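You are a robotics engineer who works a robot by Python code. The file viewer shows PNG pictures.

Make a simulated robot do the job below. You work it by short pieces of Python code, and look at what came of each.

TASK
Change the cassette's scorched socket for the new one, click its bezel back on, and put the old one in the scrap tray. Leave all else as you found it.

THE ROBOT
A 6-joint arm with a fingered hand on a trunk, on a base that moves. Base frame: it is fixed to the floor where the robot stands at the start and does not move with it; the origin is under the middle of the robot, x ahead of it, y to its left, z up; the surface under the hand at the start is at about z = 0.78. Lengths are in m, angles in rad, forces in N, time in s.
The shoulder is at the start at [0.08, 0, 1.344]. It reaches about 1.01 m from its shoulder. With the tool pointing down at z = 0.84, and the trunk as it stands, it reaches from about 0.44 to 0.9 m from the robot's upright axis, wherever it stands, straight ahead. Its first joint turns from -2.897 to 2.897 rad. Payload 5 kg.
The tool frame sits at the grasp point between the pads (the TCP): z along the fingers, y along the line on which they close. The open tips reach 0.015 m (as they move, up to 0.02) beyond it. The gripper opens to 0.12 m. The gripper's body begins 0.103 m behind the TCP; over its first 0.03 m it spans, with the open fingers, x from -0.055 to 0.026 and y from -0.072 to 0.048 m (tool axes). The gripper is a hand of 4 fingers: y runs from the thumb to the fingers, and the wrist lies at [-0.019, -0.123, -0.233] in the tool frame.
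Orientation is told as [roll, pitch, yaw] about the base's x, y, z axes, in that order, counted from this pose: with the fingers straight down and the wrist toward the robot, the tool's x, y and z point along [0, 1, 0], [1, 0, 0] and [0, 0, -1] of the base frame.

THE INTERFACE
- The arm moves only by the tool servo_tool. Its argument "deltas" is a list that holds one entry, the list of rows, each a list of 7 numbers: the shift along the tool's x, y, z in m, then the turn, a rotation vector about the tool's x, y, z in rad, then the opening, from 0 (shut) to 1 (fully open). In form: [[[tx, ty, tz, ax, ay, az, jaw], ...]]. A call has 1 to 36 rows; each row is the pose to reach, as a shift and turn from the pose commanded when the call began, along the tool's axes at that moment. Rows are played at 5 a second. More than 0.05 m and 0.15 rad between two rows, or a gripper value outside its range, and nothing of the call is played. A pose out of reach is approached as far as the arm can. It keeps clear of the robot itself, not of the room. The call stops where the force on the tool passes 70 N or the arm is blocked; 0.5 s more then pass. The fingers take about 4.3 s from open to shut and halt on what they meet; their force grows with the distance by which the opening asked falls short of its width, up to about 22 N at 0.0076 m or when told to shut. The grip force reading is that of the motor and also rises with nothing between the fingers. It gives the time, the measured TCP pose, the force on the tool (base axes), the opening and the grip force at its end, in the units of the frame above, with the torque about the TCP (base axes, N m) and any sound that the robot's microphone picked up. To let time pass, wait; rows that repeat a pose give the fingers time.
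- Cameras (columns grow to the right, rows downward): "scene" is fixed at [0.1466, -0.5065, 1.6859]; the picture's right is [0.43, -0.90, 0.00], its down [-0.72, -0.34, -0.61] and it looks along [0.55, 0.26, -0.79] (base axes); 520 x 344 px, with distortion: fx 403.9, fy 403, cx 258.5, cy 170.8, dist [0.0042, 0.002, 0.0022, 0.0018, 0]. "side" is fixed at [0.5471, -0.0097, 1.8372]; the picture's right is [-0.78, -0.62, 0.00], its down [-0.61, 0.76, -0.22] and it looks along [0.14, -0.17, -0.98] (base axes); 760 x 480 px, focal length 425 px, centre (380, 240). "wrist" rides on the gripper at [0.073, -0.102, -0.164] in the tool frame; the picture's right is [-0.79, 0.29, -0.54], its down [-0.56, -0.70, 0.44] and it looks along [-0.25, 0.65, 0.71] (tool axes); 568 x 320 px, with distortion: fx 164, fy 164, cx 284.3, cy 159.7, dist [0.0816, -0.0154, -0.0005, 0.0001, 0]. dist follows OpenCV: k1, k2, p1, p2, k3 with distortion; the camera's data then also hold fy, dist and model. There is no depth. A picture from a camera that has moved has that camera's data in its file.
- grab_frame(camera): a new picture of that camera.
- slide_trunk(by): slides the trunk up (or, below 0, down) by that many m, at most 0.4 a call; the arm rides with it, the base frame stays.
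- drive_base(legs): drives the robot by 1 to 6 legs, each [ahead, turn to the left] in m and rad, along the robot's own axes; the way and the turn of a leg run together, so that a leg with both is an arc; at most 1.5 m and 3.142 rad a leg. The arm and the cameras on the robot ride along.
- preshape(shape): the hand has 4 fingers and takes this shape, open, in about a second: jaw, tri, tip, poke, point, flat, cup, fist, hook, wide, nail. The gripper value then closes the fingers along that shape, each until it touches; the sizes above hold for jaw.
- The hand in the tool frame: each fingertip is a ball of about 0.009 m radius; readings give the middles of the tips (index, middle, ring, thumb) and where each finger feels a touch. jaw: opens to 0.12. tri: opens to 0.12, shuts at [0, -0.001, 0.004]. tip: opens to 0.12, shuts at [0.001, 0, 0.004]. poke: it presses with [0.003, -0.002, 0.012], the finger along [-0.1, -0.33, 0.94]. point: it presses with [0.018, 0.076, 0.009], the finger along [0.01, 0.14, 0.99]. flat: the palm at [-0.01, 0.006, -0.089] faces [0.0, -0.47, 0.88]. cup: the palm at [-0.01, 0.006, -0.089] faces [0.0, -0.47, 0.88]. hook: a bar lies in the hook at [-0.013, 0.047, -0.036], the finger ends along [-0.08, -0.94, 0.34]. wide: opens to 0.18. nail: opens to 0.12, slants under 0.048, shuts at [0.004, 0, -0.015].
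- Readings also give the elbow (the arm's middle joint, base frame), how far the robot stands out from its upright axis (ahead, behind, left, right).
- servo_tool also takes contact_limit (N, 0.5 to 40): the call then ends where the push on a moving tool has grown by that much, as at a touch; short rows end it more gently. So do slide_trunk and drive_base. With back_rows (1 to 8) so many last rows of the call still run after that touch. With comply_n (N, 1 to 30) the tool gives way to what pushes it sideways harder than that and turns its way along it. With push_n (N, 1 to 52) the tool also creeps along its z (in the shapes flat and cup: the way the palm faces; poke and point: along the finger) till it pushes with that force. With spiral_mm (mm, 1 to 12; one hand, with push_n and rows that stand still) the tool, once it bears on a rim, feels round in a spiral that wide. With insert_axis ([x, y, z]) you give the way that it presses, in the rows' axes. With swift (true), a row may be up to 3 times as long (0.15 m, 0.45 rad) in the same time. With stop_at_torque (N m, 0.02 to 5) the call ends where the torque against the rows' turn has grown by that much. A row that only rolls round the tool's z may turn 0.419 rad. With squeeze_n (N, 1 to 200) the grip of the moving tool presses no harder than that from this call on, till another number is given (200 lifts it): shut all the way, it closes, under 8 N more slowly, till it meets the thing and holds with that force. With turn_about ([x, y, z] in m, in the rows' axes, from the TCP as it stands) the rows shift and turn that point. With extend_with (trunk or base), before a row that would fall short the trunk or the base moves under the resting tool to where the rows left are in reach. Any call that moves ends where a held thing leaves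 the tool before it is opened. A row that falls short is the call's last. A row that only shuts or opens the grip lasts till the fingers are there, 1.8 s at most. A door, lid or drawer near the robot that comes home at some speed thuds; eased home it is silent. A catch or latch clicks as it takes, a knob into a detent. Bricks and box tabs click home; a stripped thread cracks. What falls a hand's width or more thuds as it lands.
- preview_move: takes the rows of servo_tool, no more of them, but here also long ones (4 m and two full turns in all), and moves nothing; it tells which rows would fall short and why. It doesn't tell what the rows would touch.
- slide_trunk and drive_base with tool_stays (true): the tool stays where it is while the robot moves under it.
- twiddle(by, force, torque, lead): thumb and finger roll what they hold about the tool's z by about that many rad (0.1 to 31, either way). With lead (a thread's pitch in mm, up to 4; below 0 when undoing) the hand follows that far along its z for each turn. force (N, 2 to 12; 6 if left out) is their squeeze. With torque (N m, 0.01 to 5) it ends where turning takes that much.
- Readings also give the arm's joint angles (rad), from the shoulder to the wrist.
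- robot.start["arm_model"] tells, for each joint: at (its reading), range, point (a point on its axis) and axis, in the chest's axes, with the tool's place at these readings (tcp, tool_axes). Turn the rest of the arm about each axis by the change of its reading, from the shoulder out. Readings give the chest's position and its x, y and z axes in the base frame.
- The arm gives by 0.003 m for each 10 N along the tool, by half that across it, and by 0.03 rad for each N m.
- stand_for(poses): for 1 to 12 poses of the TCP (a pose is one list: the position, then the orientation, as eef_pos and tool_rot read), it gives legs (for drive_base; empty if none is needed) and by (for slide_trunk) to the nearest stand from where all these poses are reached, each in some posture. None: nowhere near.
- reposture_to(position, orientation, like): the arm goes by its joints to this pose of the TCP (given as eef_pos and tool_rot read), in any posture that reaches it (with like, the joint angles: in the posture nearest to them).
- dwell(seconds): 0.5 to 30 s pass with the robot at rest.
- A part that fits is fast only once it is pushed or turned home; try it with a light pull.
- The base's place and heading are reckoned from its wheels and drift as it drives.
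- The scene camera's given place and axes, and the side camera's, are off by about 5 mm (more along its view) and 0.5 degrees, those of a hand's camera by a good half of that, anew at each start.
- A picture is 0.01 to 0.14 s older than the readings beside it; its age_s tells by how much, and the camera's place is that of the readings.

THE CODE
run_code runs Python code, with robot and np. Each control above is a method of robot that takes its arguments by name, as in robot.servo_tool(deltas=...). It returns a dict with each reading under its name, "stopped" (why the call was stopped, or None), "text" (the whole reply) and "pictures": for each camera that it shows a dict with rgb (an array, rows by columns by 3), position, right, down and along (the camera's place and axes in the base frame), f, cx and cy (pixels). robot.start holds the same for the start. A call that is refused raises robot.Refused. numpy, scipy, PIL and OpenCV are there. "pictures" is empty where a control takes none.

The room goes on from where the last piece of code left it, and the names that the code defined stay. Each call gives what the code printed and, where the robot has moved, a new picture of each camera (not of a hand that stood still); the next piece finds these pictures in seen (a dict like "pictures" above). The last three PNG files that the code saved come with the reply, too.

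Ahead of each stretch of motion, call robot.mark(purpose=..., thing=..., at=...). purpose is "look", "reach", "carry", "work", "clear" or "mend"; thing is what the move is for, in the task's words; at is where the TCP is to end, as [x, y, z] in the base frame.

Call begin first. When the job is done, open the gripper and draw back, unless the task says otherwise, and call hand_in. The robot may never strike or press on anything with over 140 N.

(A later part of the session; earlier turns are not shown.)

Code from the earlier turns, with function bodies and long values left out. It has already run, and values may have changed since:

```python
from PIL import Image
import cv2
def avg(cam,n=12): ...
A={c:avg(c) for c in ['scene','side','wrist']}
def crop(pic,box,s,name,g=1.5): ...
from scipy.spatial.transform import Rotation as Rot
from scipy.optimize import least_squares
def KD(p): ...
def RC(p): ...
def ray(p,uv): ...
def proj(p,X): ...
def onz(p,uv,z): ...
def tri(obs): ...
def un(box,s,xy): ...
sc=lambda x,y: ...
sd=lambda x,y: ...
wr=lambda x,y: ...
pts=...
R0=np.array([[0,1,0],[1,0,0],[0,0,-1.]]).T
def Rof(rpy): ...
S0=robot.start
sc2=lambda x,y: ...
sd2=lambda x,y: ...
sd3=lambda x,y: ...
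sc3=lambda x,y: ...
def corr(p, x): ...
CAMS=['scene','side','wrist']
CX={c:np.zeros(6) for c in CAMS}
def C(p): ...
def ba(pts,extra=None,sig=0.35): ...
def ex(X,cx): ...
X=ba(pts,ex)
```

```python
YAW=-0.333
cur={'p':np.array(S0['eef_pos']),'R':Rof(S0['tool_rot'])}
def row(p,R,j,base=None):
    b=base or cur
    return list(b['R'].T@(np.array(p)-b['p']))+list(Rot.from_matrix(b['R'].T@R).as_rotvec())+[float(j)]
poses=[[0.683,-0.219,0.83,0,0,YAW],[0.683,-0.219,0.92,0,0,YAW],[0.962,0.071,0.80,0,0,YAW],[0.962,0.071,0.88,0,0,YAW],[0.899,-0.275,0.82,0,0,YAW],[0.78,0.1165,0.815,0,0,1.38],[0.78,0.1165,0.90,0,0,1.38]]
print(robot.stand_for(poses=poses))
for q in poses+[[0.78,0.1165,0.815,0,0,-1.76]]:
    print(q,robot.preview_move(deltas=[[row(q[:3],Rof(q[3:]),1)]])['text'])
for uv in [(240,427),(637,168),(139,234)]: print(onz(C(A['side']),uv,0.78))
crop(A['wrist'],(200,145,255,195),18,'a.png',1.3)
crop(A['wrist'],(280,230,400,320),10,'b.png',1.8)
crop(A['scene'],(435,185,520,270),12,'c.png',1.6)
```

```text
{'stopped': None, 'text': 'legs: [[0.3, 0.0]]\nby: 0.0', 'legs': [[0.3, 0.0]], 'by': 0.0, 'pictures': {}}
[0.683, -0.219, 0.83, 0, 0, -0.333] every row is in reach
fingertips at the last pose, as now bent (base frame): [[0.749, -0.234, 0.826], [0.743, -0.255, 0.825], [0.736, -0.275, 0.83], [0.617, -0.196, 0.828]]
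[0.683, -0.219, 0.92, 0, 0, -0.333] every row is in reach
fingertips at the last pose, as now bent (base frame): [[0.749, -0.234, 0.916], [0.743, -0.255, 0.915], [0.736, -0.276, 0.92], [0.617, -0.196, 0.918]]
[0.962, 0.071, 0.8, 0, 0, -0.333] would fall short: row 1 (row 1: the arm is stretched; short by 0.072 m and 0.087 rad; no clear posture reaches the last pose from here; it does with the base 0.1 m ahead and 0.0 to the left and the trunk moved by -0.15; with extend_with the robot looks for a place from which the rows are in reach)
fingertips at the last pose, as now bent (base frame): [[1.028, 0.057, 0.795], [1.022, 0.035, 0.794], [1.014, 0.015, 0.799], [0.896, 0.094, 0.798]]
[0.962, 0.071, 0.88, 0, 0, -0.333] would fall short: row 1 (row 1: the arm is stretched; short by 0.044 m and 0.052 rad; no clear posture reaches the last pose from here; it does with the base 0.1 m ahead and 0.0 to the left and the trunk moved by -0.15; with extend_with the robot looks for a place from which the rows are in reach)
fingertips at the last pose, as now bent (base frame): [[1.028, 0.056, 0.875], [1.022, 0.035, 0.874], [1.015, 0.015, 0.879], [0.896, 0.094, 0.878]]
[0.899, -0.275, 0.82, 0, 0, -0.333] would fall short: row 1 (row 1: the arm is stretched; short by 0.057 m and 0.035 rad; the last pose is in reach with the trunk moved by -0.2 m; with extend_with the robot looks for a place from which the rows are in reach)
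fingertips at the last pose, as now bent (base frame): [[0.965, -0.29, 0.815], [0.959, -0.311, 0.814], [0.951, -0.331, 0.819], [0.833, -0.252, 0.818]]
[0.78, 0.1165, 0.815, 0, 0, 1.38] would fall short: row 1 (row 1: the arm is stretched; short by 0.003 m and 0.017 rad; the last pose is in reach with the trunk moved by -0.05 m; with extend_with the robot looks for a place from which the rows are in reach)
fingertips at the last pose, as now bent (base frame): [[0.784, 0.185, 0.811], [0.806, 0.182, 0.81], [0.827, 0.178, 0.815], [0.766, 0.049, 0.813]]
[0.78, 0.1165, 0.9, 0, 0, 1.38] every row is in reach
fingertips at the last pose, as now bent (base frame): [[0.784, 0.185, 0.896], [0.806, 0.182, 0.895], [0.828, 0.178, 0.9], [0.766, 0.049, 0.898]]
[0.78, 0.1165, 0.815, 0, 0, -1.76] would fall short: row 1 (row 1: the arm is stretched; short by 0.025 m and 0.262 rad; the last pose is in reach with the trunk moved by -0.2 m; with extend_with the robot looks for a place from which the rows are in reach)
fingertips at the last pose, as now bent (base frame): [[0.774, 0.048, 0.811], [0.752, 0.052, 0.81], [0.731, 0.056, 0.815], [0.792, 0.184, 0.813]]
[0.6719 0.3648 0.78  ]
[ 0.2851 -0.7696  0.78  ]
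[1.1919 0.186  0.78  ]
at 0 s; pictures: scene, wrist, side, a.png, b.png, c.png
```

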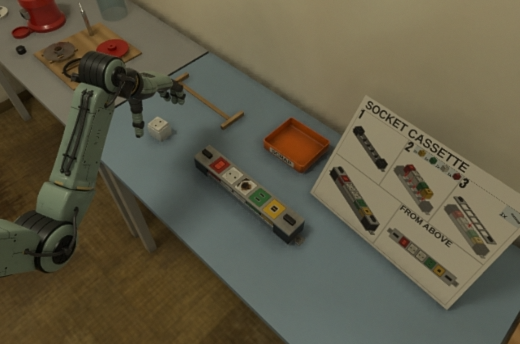

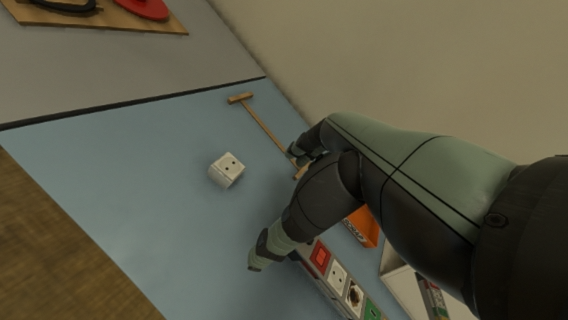

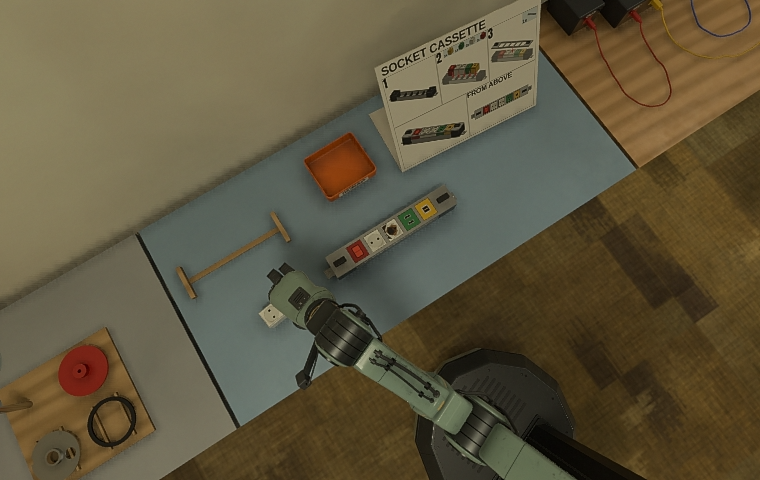

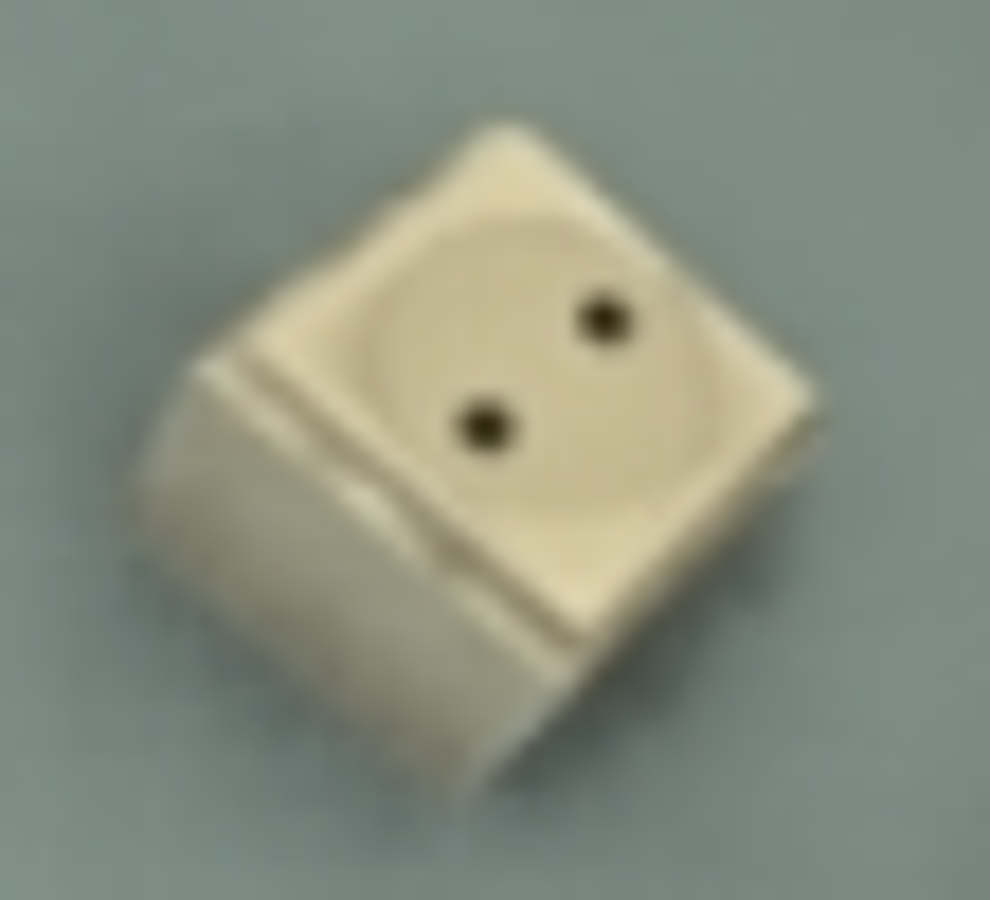

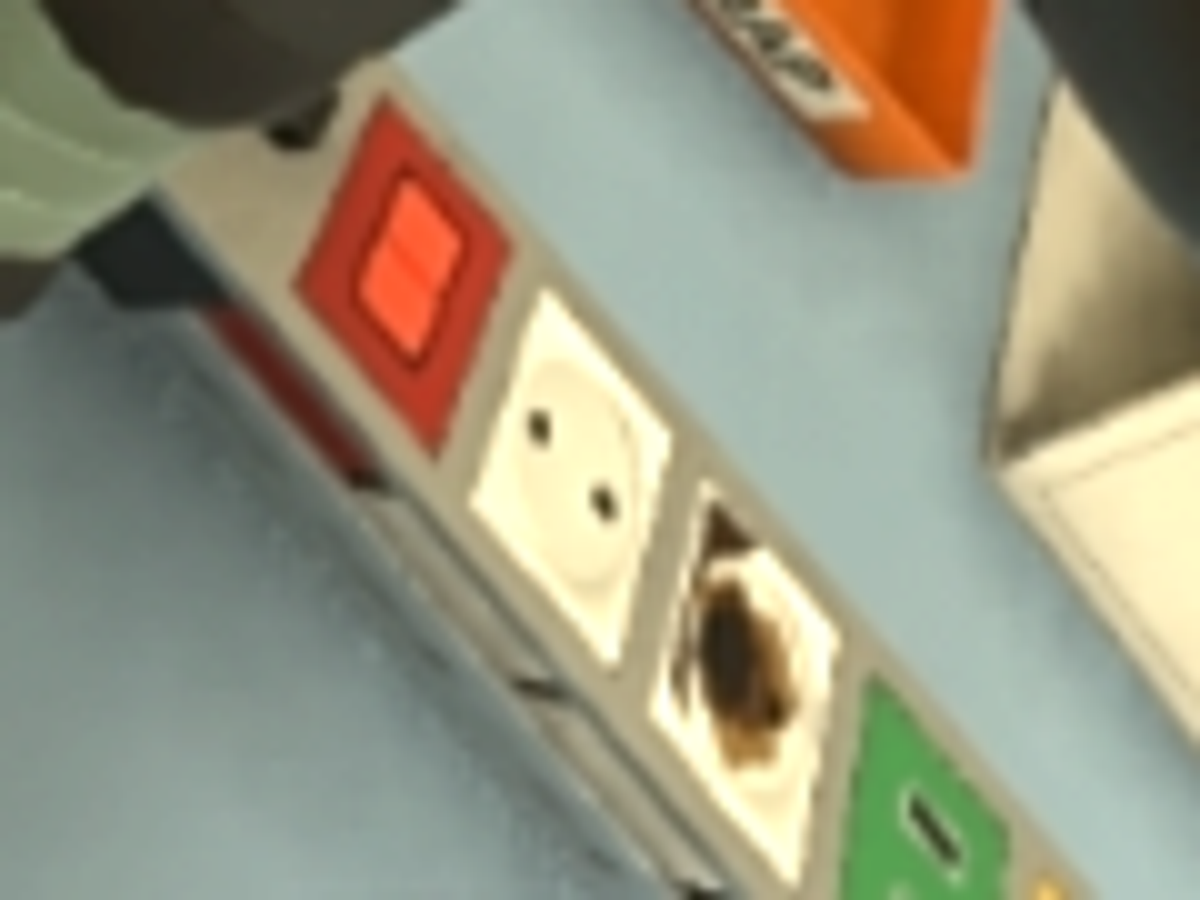

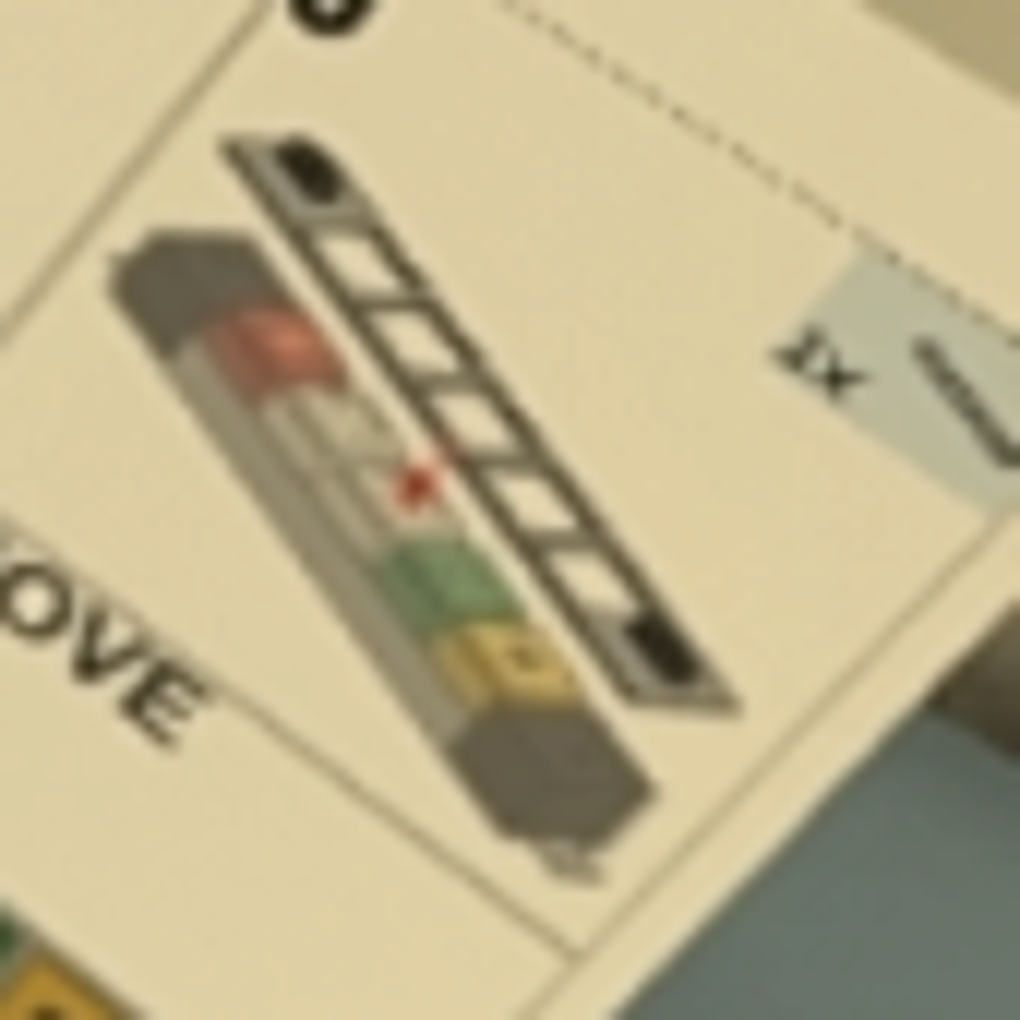

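```python
M=S0['arm_model']; q0=np.array(M['at']); JI=[0,1,3,4,5,6]
def fk(q):
    R=np.eye(3);t=np.zeros(3)
    for i in JI:
        a=np.array(M['axis'][i]);a/=np.linalg.norm(a);p=np.array(M['point'][i])
        Ri=Rot.from_rotvec(a*(q[i]-q0[i])).as_matrix()
        t=t+R@(p-Ri@p);R=R@Ri
    return R@np.array(M['tcp'])+t,R@np.array(M['tool_axes']).T
def ik(p,R,chest,qi=q0):
    def f(v):
        q=np.zeros(7);q[JI]=v;a,b=fk(q)
        return np.r_[a+chest-p,.3*Rot.from_matrix(b.T@R).as_rotvec()]
    rg=np.array(M['range'])[JI]
    s=least_squares(f,np.array(qi)[JI],bounds=(rg[:,0],rg[:,1]));return s.x,np.linalg.norm(s.fun)
for d in [.12,.14]:
    print(d)
    for q in poses+[[0.731,-0.078,0.87,0,0,YAW],[0.635,-0.36,0.87,0,0,YAW],[0.78,0.1165,0.815,0,0,-1.76]]:
        print(q,*ik(np.array(q[:3]),Rof(q[3:]),np.array([d,0,1.344])))
```

```text
0.12
[0.683, -0.219, 0.83, 0, 0, -0.333] [ 0.5004  0.1267  1.9091  0.102  -1.3978 -0.1517] 7.32906566671288e-10
[0.683, -0.219, 0.92, 0, 0, -0.333] [ 0.5004  0.2309  2.0644  0.1008 -1.6561 -0.1255] 2.9840308878251365e-11
[0.962, 0.071, 0.8, 0, 0, -0.333] [-0.1442  0.7528  0.8128 -0.3342 -1.002   0.5767] 1.5021845780271858e-11
[0.962, 0.071, 0.88, 0, 0, -0.333] [-0.1442  0.7525  1.0478 -0.2981 -1.2251  0.4955] 2.857510182266731e-10
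[0.899, -0.275, 0.82, 0, 0, -0.333] [ 0.4137  0.6852  0.9977  0.0564 -1.0396 -0.093 ] 1.460203698805348e-10
[0.78, 0.1165, 0.815, 0, 0, 1.38] [ 0.0136  0.5201  1.275   0.6362 -1.6453 -1.2953] 1.2481250846451016e-10
[0.78, 0.1165, 0.9, 0, 0, 1.38] [ 0.0136  0.5699  1.4439  0.6578 -1.82   -1.162 ] 4.1014928976345334e-13
[0.731, -0.078, 0.87, 0, 0, -0.333] [ 0.1366  0.1694  1.9804 -0.1179 -1.514   0.1644] 3.7502421559725666e-09
[0.635, -0.36, 0.87, 0, 0, -0.333] [ 0.8247  0.2765  1.8291  0.2885 -1.5215 -0.4188] 4.717958788737312e-13
[0.78, 0.1165, 0.815, 0, 0, -1.76] [-0.3911  0.693   0.9689 -0.5817 -1.9839  2.0002] 4.604404697873775e-09
0.14
[0.683, -0.219, 0.83, 0, 0, -0.333] [ 0.5248  0.0863  1.9598  0.1165 -1.4104 -0.1724] 2.3262952761336583e-09
[0.683, -0.219, 0.92, 0, 0, -0.333] [ 0.5248  0.1945  2.1171  0.1156 -1.6741 -0.1418] 1.1442445015378006e-10
[0.962, 0.071, 0.8, 0, 0, -0.333] [-0.1488  0.6758  0.9566 -0.3241 -1.0667  0.5566] 6.949356334144978e-14
[0.962, 0.071, 0.88, 0, 0, -0.333] [-0.1488  0.6912  1.163  -0.2955 -1.278   0.4833] 2.048252528775098e-11
[0.899, -0.275, 0.82, 0, 0, -0.333] [ 0.4269  0.6255  1.1062  0.0638 -1.089  -0.1045] 3.9603530439224265e-12
[0.78, 0.1165, 0.815, 0, 0, 1.38] [ 0.0141  0.466   1.3652  0.6382 -1.6746 -1.2741] 1.532193918958771e-11
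[0.78, 0.1165, 0.9, 0, 0, 1.38] [ 0.0141  0.5219  1.5284  0.6639 -1.8491 -1.1391] 2.300063720414456e-11
[0.731, -0.078, 0.87, 0, 0, -0.333] [ 0.1435  0.1252  2.039  -0.1137 -1.5274  0.157 ] 3.094019064747814e-15
[0.635, -0.36, 0.87, 0, 0, -0.333] [ 0.8575  0.2468  1.8724  0.3063 -1.5428 -0.4417] 1.46574454176797e-12
[0.78, 0.1165, 0.815, 0, 0, -1.76] [-0.4022  0.6396  1.0514 -0.5896 -2.0071  1.9897] 0.0072990726186107895
at 0 s; pictures: none, as the robot has not moved
```

```python
from scipy.interpolate import PchipInterpolator
LAST={'r':S0}; JAW={'j':1.0}
def show(r,keys=None):
    LAST['r']=r; print(r['text']); return r
def sync(r):
    cur['p']=np.array(r['eef_pos']);cur['R']=Rof(r['tool_rot'])
def brief(r):
    LAST['r']=r
    print('\n'.join(l for l in r['text'].split('\n') if not l.startswith(('elbow','trunk travel','stands out','chest','joint','robot x','shape'))))
    return r
def play(ps,Rs,js,quiet=False,**kw):
    rows=[row(p,R,j) for p,R,j in zip(ps,Rs,js)]
    r=robot.servo_tool(deltas=[rows],**kw)
    JAW['j']=js[-1]
    if r['stopped'] or any(k in kw for k in('push_n','comply_n')): sync(r)
    else: cur['p']=np.array(ps[-1]);cur['R']=Rs[-1]
    LAST['r']=r
    if not quiet: print('stopped:',r['stopped']);brief(r)
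    return r
def path(wps,R=None,j=None,step=.035,astep=.11,blend=.03,rspan=(0,1),jspan=(0,1),nmin=2):
    W=np.array([cur['p']]+[np.array(w,float) for w in wps]); R=cur['R'] if R is None else R; j=JAW['j'] if j is None else j
    D=[W[0]]
    for i in range(1,len(W)-1):
        a,b=W[i-1]-W[i],W[i+1]-W[i];la,lb=np.linalg.norm(a),np.linalg.norm(b)
        pa=W[i]+a/la*min(blend,la/2);pb=W[i]+b/lb*min(blend,lb/2)
        D+=[(1-t)**2*pa+2*t*(1-t)*W[i]+t*t*pb for t in np.linspace(0,1,12)]
    D=np.array(D+[W[-1]]); L=np.r_[0,np.cumsum(np.linalg.norm(np.diff(D,axis=0),axis=1))]
    rv=Rot.from_matrix(cur['R'].T@R).as_rotvec()
    n=int(max(nmin,np.ceil(1.3*L[-1]/step),np.ceil(1.3*np.linalg.norm(rv)/astep/(rspan[1]-rspan[0]))))
    t=np.arange(1,n+1)/n; s=.45*t+.55*(3*t*t-2*t**3)
    ps=np.array([np.interp(s*L[-1],L,D[:,k]) for k in range(3)]).T
    sp=lambda a:np.clip((s-a[0])/(a[1]-a[0]),0,1)
    return ps,[cur['R']@Rot.from_rotvec(rv*u).as_matrix() for u in sp(rspan)],[JAW['j']+(j-JAW['j'])*u for u in sp(jspan)]
def wshot(n=8):
    p=avg('wrist',n);p['cam']='wrist';p['tp']=np.array(LAST['r']['eef_pos']);p['tR']=Rof(LAST['r']['tool_rot']);return p
robot.mark(purpose='reach',thing='bezel',at=[0.683,-0.219,0.83])
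r=show(robot.drive_base(legs=[[0.12,0]],tool_stays=True))
r=show(robot.preshape(shape='tri')); sync(r)
W1=wshot()
r=play(*path([[0.69,-0.17,0.94],[0.6836,-0.2166,0.885]],Rof([0,0,YAW]),j=0.70,jspan=(0,.3)))
W2=wshot()
crop(W2,(100,60,460,320),4,'a.png',1.6)
```

```text
time_s: 3.0
eef_pos: [0.7109, 0.0477, 0.9518]
tool_rot: [-0.001, -0.002, -0.002]
force: [-0.3, 0.2, 0.0]
torque: [0.04, 0.03, -0.01]
opening: 0.1196
finger_force: 0.1
shape: jaw
fingertips: [[0.0074, 0.0683, 0.0035], [-0.0141, 0.0695, 0.005], [-0.036, 0.0686, -0.0003], [0.0003, -0.0703, 0.0029]]
joint angles: [-0.073, 0.241, 0.0, 2.168, -0.045, -1.765, 0.051]
elbow: [0.3315, 0.0098, 0.959]
trunk travel left (down, up): [-0.624, 0.216]
robot x, y, heading: [0.1159, -0.0002, 0.001]
stands out: [0.685, 0.296, 0.338, 0.338]
chest position: [0.1178, 0.0002, 1.3452]
chest axes: [[1.0, -0.0012, 0.0], [0.0012, 1.0, 0.0], [0.0, 0.0, 1.0]]
time_s: 3.9
eef_pos: [0.7107, 0.0477, 0.9518]
tool_rot: [-0.001, -0.002, -0.002]
force: [-0.2, 0.4, -0.2]
torque: [0.0, -0.02, 0.02]
opening: 0.1187
finger_force: 0.1
shape: tri
fingertips: [[0.0102, 0.0672, 0.0044], [-0.0115, 0.0689, 0.0055], [-0.0321, -0.0083, -0.0634], [0.0003, -0.0703, 0.0029]]
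joint angles: [-0.073, 0.241, 0.0, 2.168, -0.045, -1.765, 0.051]
elbow: [0.3315, 0.0098, 0.959]
trunk travel left (down, up): [-0.624, 0.216]
robot x, y, heading: [0.1158, -0.0002, 0.001]
stands out: [0.685, 0.296, 0.338, 0.338]
chest position: [0.1177, 0.0002, 1.3452]
chest axes: [[1.0, -0.0012, 0.0], [0.0012, 1.0, 0.0], [0.0, 0.0, 1.0]]
stopped: None
time_s: 6.6
eef_pos: [0.6826, -0.2155, 0.887]
tool_rot: [-0.003, 0.001, -0.329]
force: [-0.5, 0.1, -0.8]
torque: [-0.01, 0.0, 0.01]
opening: 0.0845
finger_force: 0.0
fingertips: [[0.0121, 0.0521, 0.0045], [-0.0109, 0.0504, 0.0048], [-0.0332, -0.0084, -0.0653], [-0.0003, -0.0521, 0.0034]]
at 7 s; pictures: scene, wrist, side, a.png
```

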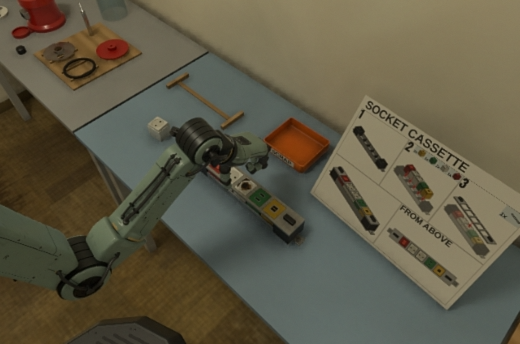

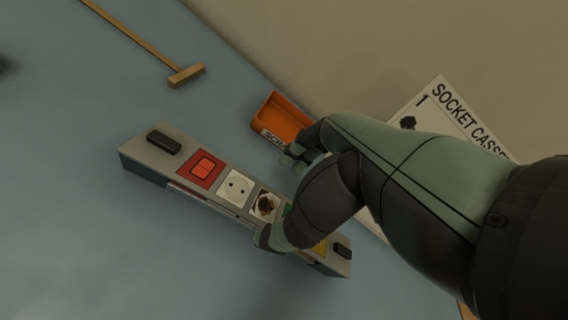

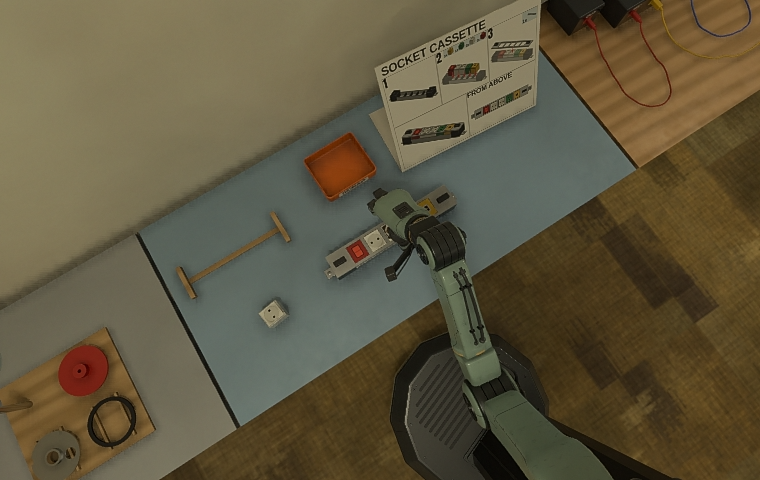

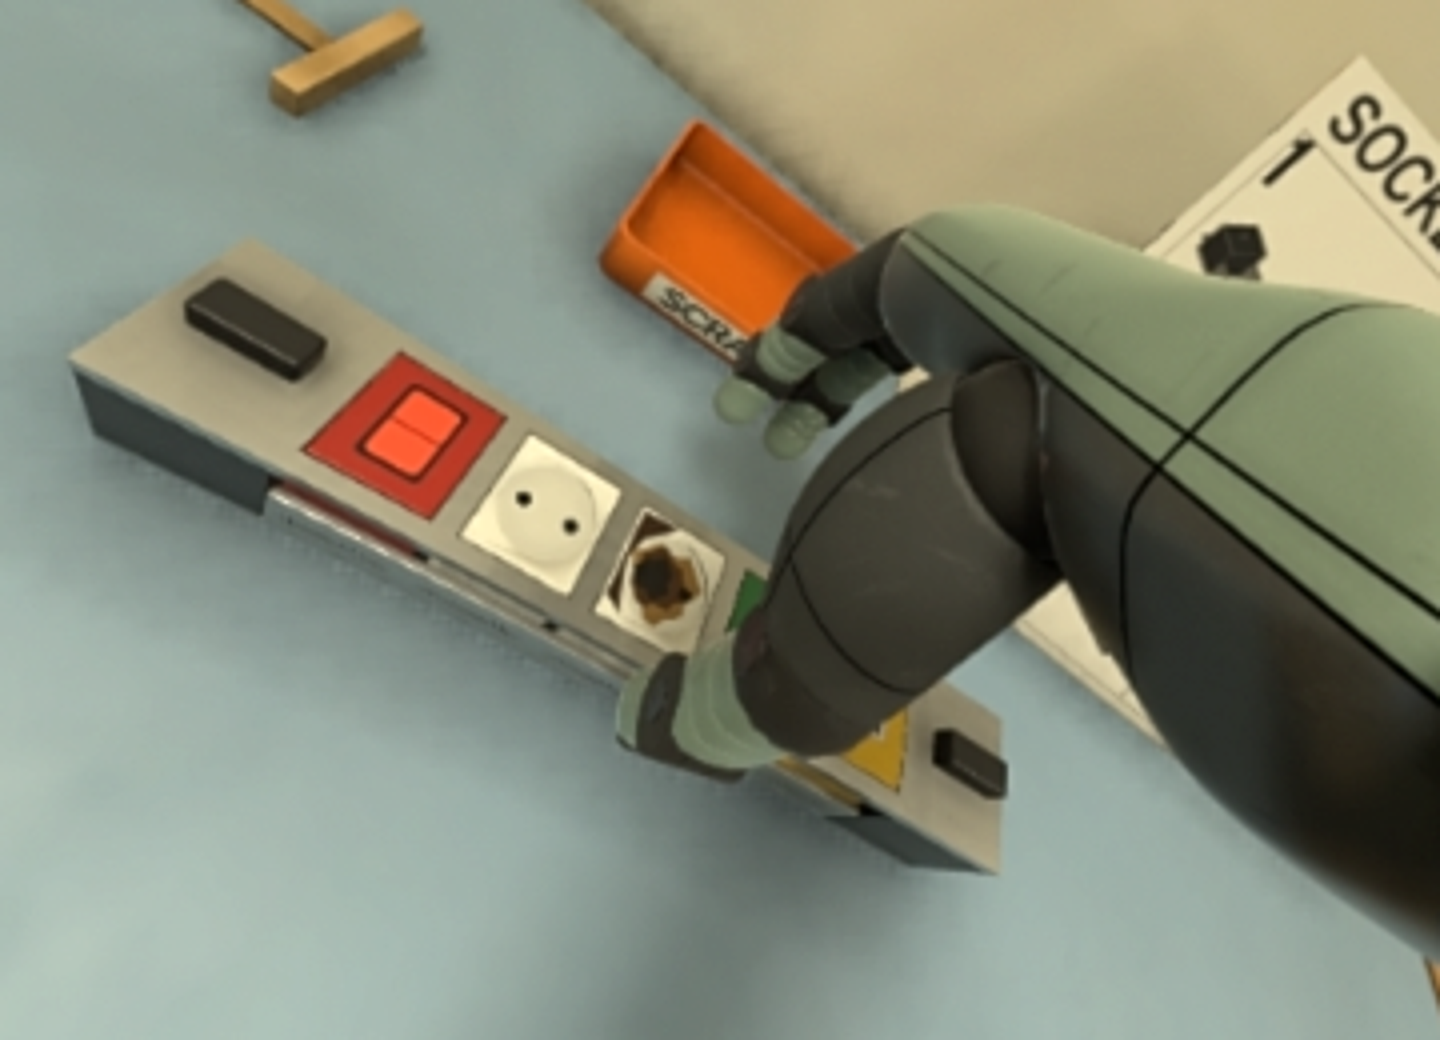

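```python
crop(W2,(110,112,230,212),11,'a.png',1.9)
crop(W2,(205,160,365,290),8,'b.png',1.9)
crop(W1,(190,80,450,320),5,'c.png')
```

```text
at 7 s; pictures: a.png, b.png, c.png
```

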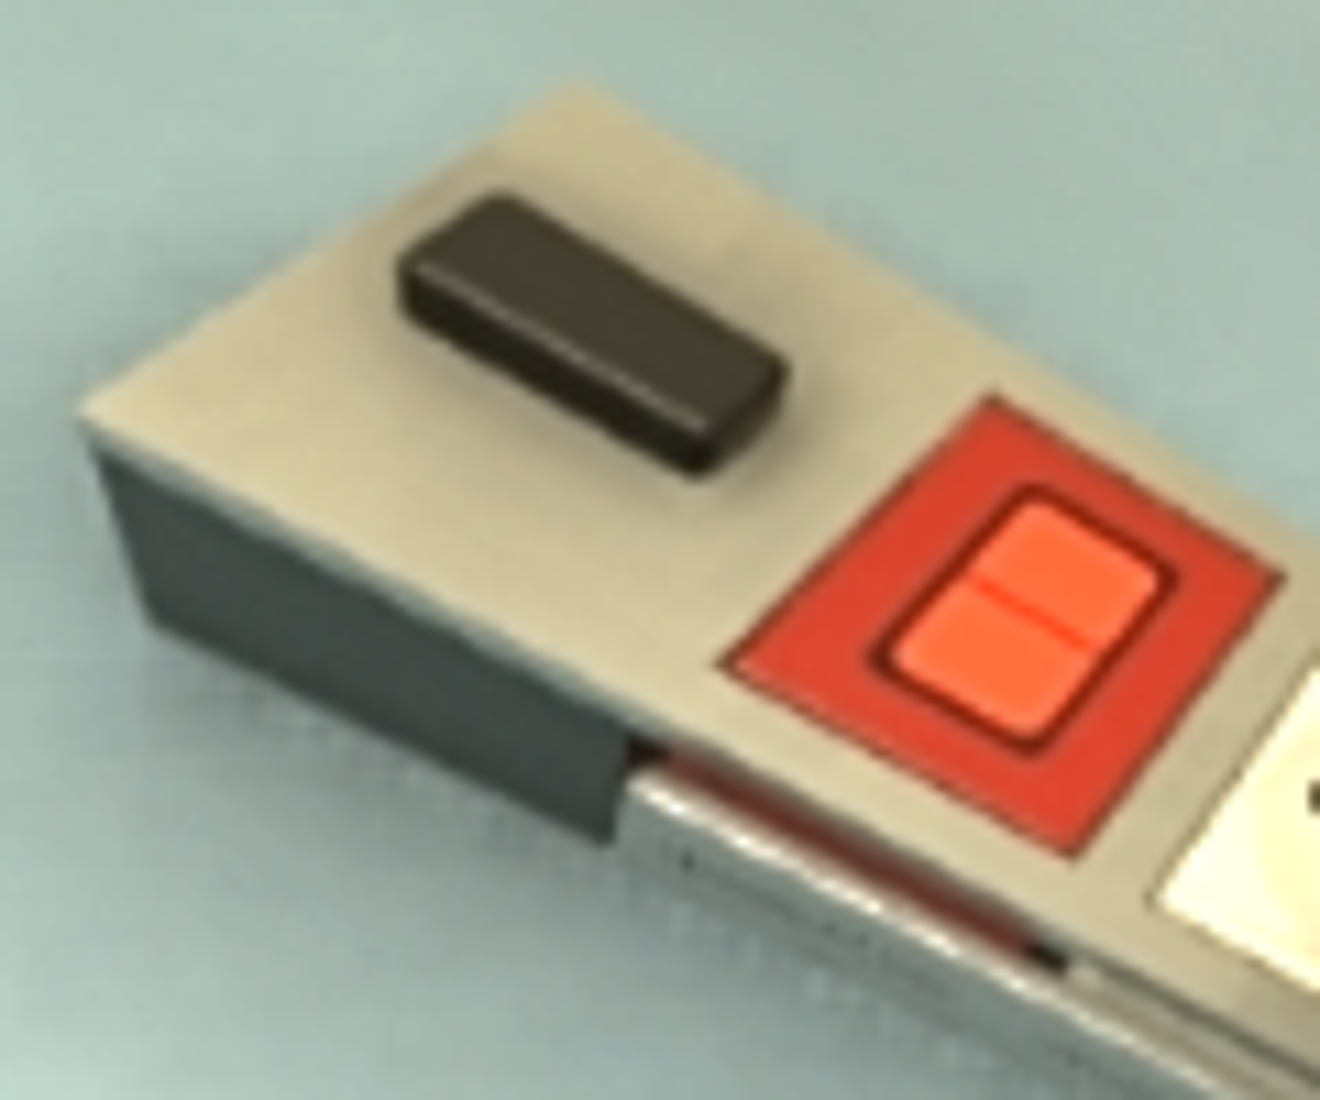

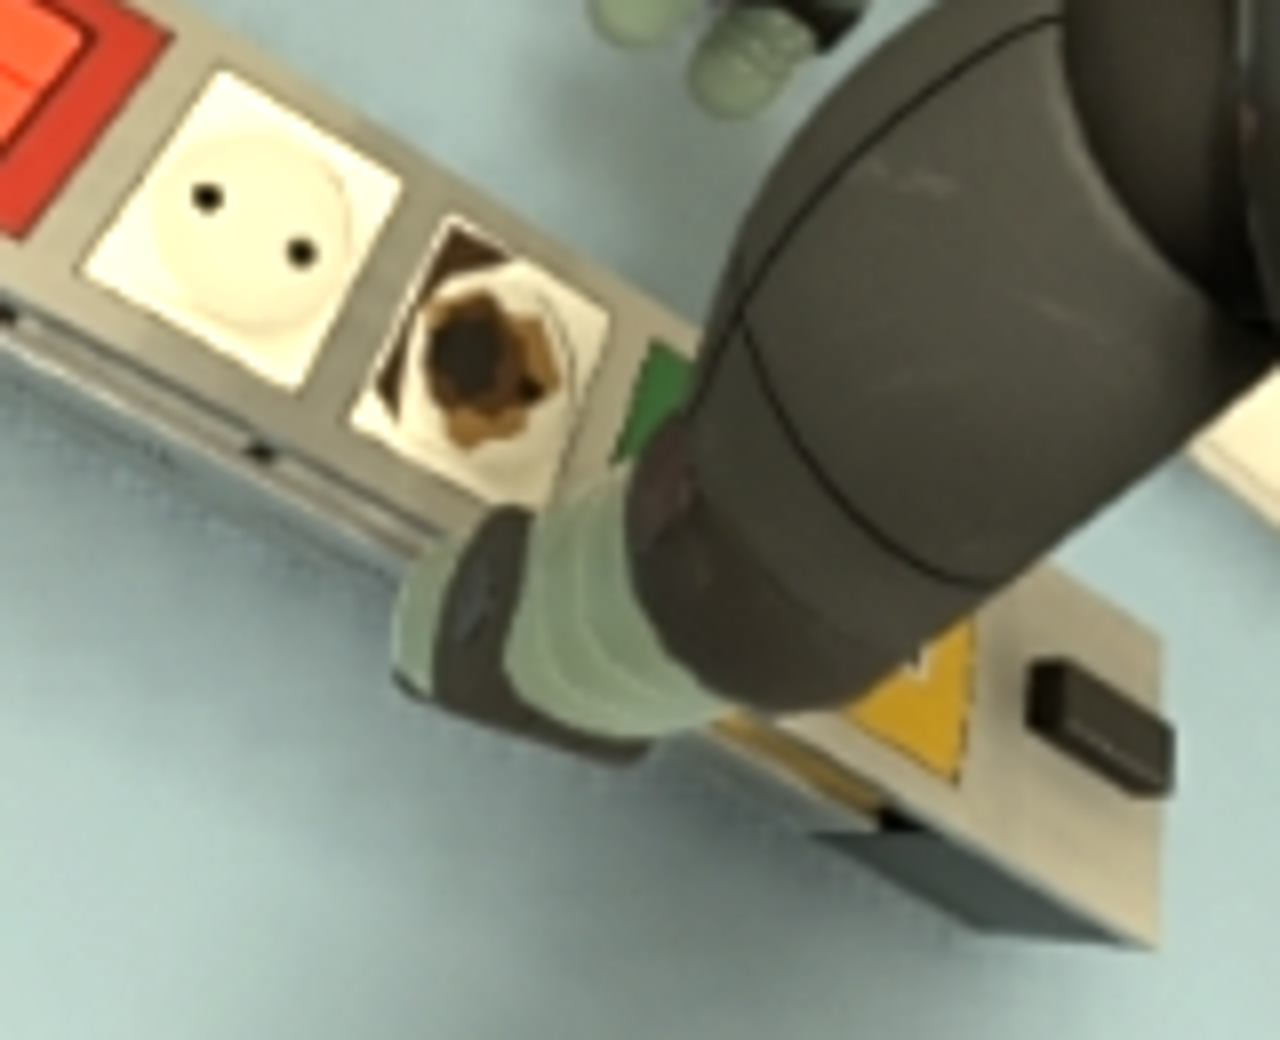

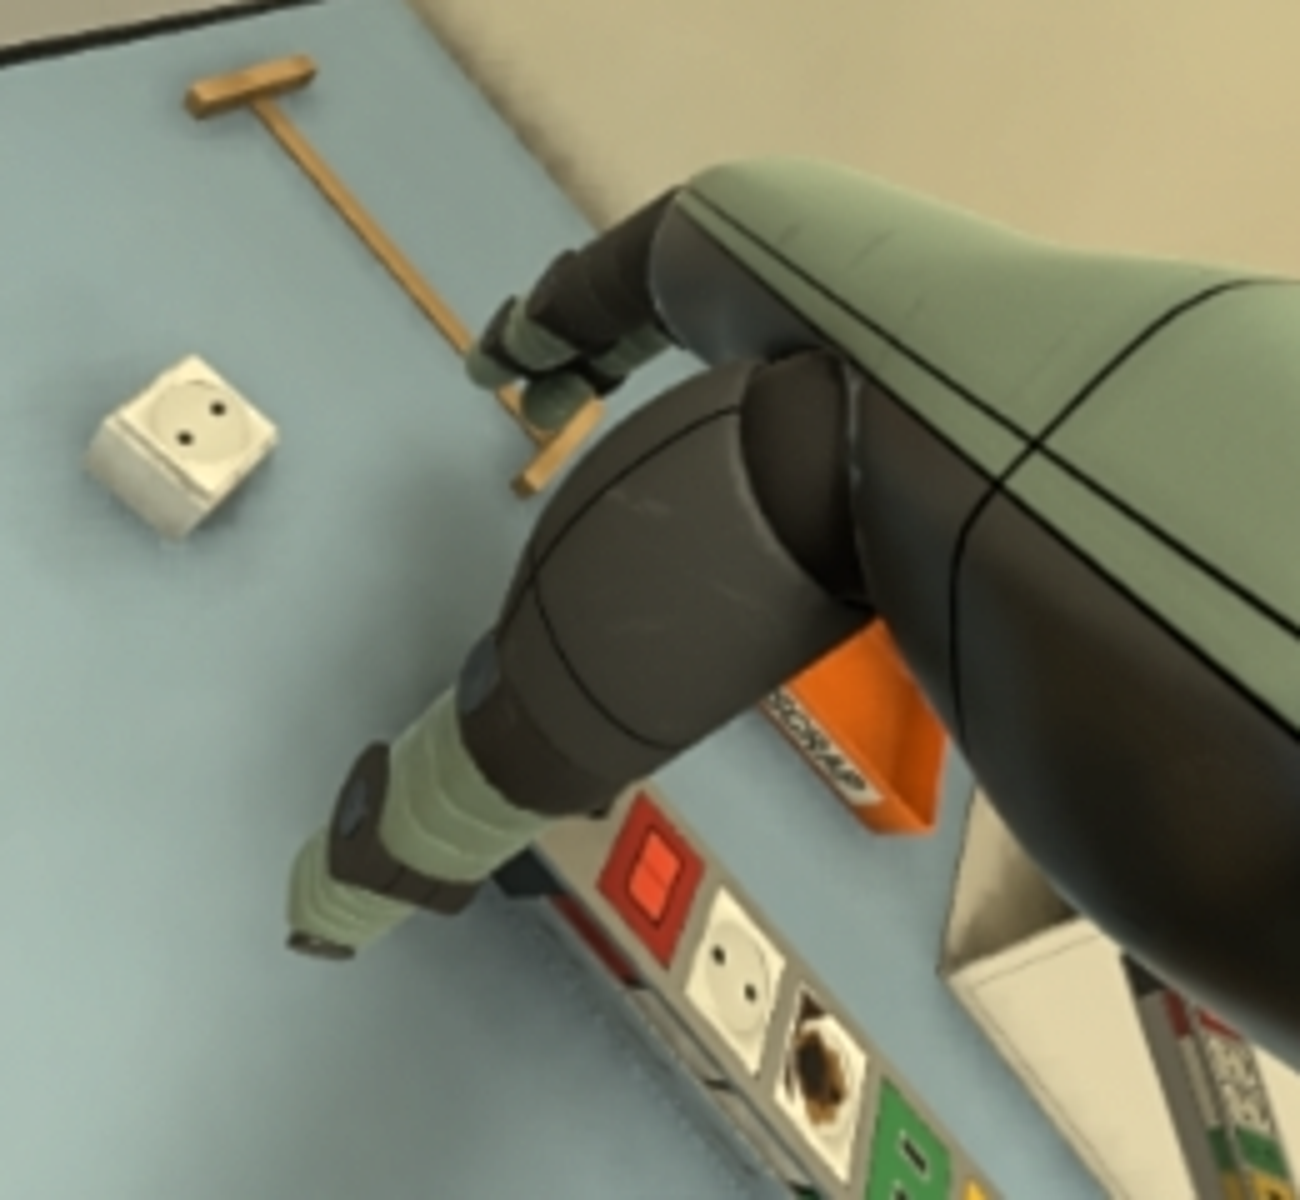

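```python
w1=lambda x,y:(W1,un((190,80),5,(x,y)))
wa=lambda x,y:(W2,un((110,112),11,(x,y)))
wb=lambda x,y:(W2,un((205,160),8,(x,y)))
w4=lambda x,y:(W2,un((100,60),4,(x,y)))
for k in pts: pts[k]=[o for o in pts[k] if o[0] is not A['wrist']]
def blob(o,r=2.5):
    p,uv=o;g=p['rgb'].astype(float).mean(2);uv=np.array(uv)
    yy,xx=np.mgrid[:g.shape[0],:g.shape[1]]
    for i in range(3):
        d=np.hypot(xx-uv[0],yy-uv[1]);bg=np.median(g[(d>r-.7)&(d<r+.7)]);w=np.clip(bg*.95-g,0,None)*(d<r)
        uv=np.array([(w*xx).sum(),(w*yy).sum()])/w.sum()
    return p,tuple(uv)
pts['c_far_left']+=[wa(580,70)];pts['c_near_left']+=[wa(75,412)];pts['c_far_right']+=[wb(1163,637)];pts['c_near_right']+=[wb(1157,948)]
pts['red']+=[w1(652,874),wa(1028,612)];pts['h1']+=[w1(718,954),wb(207,197)];pts['h2']+=[w1(750,992),wb(301,252)]
pts['n1']+=[w1(185,439)];pts['n2']+=[w1(218,408)]
for k in ['h1','h2','n1','n2']: pts[k]=[blob(o,3.5 if o[0] is W2 else 2.5) for o in pts[k]]
pts['tabL']+=[wa(597,313)]
pts['rRn']+=[w4(284,82)];pts['rRf']+=[w4(411,19)];pts['rLf']+=[w1(309,61)];pts['rLn']+=[w1(192,95)]
pts['t_nl']+=[w4(624,226)];pts['t_fl']+=[w4(698,123)]
pts['red_fl']=[sc(324,194),sd(289,624),w1(644,791),wa(992,392)]
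pts['red_fr']=[sc(410,264),sd(397,556),w1(706,866),wa(1286,575)]
pts['red_nr']=[sc(303,350),sd(474,678),w1(668,970),wa(1075,860)]
pts['red_nl']=[sc(215,274),sd(367,745),w1(596,884),wa(716,665)]
pts['sheet']=[(A['scene'],un((300,85),5,(331,50))),(A['side'],un((360,0),6,(85,408))),w4(1361,56)]
pts['sheet2']=[(A['scene'],un((300,85),5,(50,540))),(A['side'],un((360,0),6,(255,1032))),w1(942,975)]
tipobs=[(W2,np.array([0.0121,0.0521,0.0045]),w4(737,401)[1]),(W2,np.array([-0.0109,0.0504,0.0048]),w4(787,437)[1])]
def ex(X,cx):
    z=[X[k][2] for k in ['c_far_left','c_near_left','c_far_right','c_near_right','red_fl','red_fr','red_nr','red_nl']]
    z2=[X[k][2] for k in ['rRn','rRf','rLf','rLn']]
    t=[(proj(corr(p,cx['wrist']),p['tp']+p['tR']@x)[0]-uv)/1.0 for p,x,uv in tipobs]
    return np.r_[(np.array(z)-np.mean(z))/.0005,(np.array(z2)-np.mean(z2))/.001,np.ravel(t)]
X=ba(pts,ex)
for k,v in X.items(): print(k,v,[float(a) for a in tri([(C(p),uv) for p,uv in pts[k]])[1]])
print(ex(X,CX)[-4:])
cs=np.array([X[k] for k in ['c_far_left','c_near_left','c_far_right','c_near_right']]);CC=cs.mean(0)
u=(cs[0]+cs[1]-cs[2]-cs[3])/2;print(CC,np.linalg.norm(u),np.arctan2(-u[0],u[1]),np.linalg.norm(cs[0]-cs[1]),np.linalg.norm(cs[2]-cs[3]))
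YAW=np.arctan2(-u[0],u[1]);U=np.array([-np.sin(YAW),np.cos(YAW),0]);N=np.array([np.cos(YAW),np.sin(YAW),0]);Z=np.array([0,0,1.])
def loc(x): return np.array([(x-CC)@U,(x-CC)@N,x[2]])
for k in X: print(k,loc(X[k]))
def onN(o,n):
    a,d=ray(C(o[0]),o[1]);return loc(a+d*((CC@N+n)-a@N)/(d@N))
for name,o in dict(top=wa(75,412),under=wa(88,442),bot=wa(152,622),chtop=wa(630,780),blkbot=wa(610,845),under2=wa(628,732),top2=wa(635,712),sc_ch=sc(792,832),sc_bot=sc(795,868),sc_bot2=sc(928,982),sc_top=sc(797,795)).items(): print(name,onN(o,-.029))
```

```text
scene [ 0.0011 -0.0038  0.0082  0.0001 -0.0048 -0.0019]
side [ 0.0025 -0.0019 -0.0039  0.0034  0.0054  0.0045]
wrist [ 0.0005  0.0016  0.0015  0.0004 -0.0054  0.0032]
cost 34.54245612557558 198
c_far_left [ 0.7669 -0.068   0.8353] [0.6, 1.0, 0.4]
c_near_left [ 0.7111 -0.0495  0.835 ] [0.5, 0.6, 0.6]
c_far_right [ 0.6539 -0.3947  0.835 ] [0.3, 0.3, 0.4]
c_near_right [ 0.5992 -0.3751  0.8347] [0.7, 0.9, 0.9]
red [ 0.7152 -0.1279  0.8352] [0.2, 0.4, 0.5, 0.1]
h1 [ 0.7017 -0.1661  0.8341] [0.3, 0.1, 0.1, 0.2]
h2 [ 0.6957 -0.1836  0.8344] [0.4, 0.3, 0.3, 0.3]
yel [ 0.6511 -0.3155  0.8363] [0.2, 0.2]
tabL [ 0.7312 -0.0813  0.8449] [0.3, 0.2, 0.4]
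tabR [ 0.6353 -0.3615  0.8444] [0.5, 0.5]
lugR [ 0.6202 -0.3978  0.7957] [0.6, 0.6]
n1 [0.7704 0.1146 0.8281] [0.3, 0.5, 0.5]
n2 [0.7887 0.1109 0.8284] [0.3, 0.4, 0.4]
rRn [ 0.8753 -0.045   0.7971] [0.8, 1.1, 0.4]
rRf [ 0.9571 -0.0742  0.7971] [1.2, 1.1, 1.2]
rLf [1.045  0.1794 0.7975] [0.1, 0.7, 0.7]
rLn [0.9614 0.209  0.7968] [0.5, 0.5]
t_nl [ 0.8619 -0.1912  0.8188] [0.9, 0.7, 0.6]
t_nr [ 0.8175 -0.3248  0.8209] [0.9, 0.9]
t_fr [ 0.9353 -0.3623  0.8176] [0.6, 0.6]
t_fl [ 0.9767 -0.2282  0.8178] [1.7, 0.7, 1.2]
red_fl [ 0.742  -0.1171  0.8355] [0.3, 0.1, 0.3, 0.4]
red_fr [ 0.7291 -0.1543  0.8355] [0.4, 0.9, 0.6, 0.5]
red_nr [ 0.6876 -0.14    0.8353] [0.0, 0.6, 0.1, 0.5]
red_nl [ 0.7008 -0.1022  0.8351] [0.7, 1.1, 0.6, 0.5]
sheet [ 0.9017 -0.4297  1.0463] [0.4, 0.4, 0.8]
sheet2 [ 0.7662 -0.3712  0.7879] [0.7, 0.6, 0.6]
[ 0.356  -0.1607 -0.1294  0.6077]
[ 0.6828 -0.2218  0.835 ] 0.3449822119236946 -0.3320144507279712 0.05880029877970153 0.058131370201331155
c_far_left [0.1728 0.0294 0.8353]
c_near_left [ 0.1721 -0.0294  0.835 ]
c_far_right [-0.1728  0.0291  0.835 ]
c_near_right [-0.1721 -0.0291  0.8347]
red [0.0993 0.0001 0.8352]
h1 [ 0.0589 -0.0003  0.8341]
h2 [ 0.0403 -0.0002  0.8344]
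yel [-0.0988  0.0006  0.8363]
tabL [0.1487 0.     0.8449]
tabR [-0.1475  0.0007  0.8444]
lugR [-0.1868 -0.0018  0.7957]
n1 [ 0.3466 -0.0269  0.8281]
n2 [ 0.3491 -0.0083  0.8284]
rRn [0.2299 0.1243 0.7971]
rRf [0.229  0.2112 0.7971]
rLf [0.4974 0.2116 0.7975]
rLn [0.4981 0.123  0.7968]
t_nl [0.0874 0.1593 0.8188]
t_nr [-0.0534  0.161   0.8209]
t_fr [-0.0505  0.2845  0.8176]
t_fl [0.0898 0.2799 0.8178]
red_fl [0.1184 0.0219 0.8355]
red_fr [0.079  0.0218 0.8355]
red_nr [ 0.079  -0.0221  0.8353]
red_nl [ 0.119  -0.022   0.8351]
sheet [-0.1252  0.2747  1.0463]
sheet2 [-0.114   0.1275  0.7879]
top [ 0.1726 -0.029   0.8341]
under [ 0.1722 -0.029   0.8287]
bot [ 0.1713 -0.029   0.7881]
chtop [ 0.1212 -0.029   0.8129]
blkbot [ 0.122  -0.029   0.7894]
under2 [ 0.1222 -0.029   0.8259]
top2 [ 0.1218 -0.029   0.832 ]
sc_ch [-0.1227 -0.029   0.8106]
sc_bot [-0.1246 -0.029   0.7929]
sc_bot2 [-0.1737 -0.029   0.7918]
sc_top [-0.1237 -0.029   0.8318]
at 7 s; pictures: none, as the robot has not moved
```

```python
RY=Rof([0,0,YAW])
def W(u,n,z): 
    x=CC+u*U+n*N; x[2]=z; return x
robot.mark(purpose='reach',thing='bezel',at=list(W(0,0,0.834)))
r=play(*path([W(0,0,0.834)],RY,j=0.62,step=.018))
print(loc(np.array(r['eef_pos'])))
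W3=wshot()
crop(W3,(80,60,400,280),4,'a.png',1.7)
```

```text
stopped: None
time_s: 7.9
eef_pos: [0.6821, -0.2219, 0.8338]
tool_rot: [-0.001, 0.003, -0.329]
force: [0.2, 1.0, -0.7]
torque: [0.01, -0.03, -0.02]
opening: 0.0745
finger_force: 0.0
fingertips: [[0.0114, 0.0466, 0.0052], [-0.0115, 0.046, 0.005], [-0.0329, -0.0069, -0.0657], [-0.0001, -0.0461, 0.0038]]
[-0.0003 -0.0006  0.8338]
at 8 s; pictures: scene, wrist, side, a.png
```

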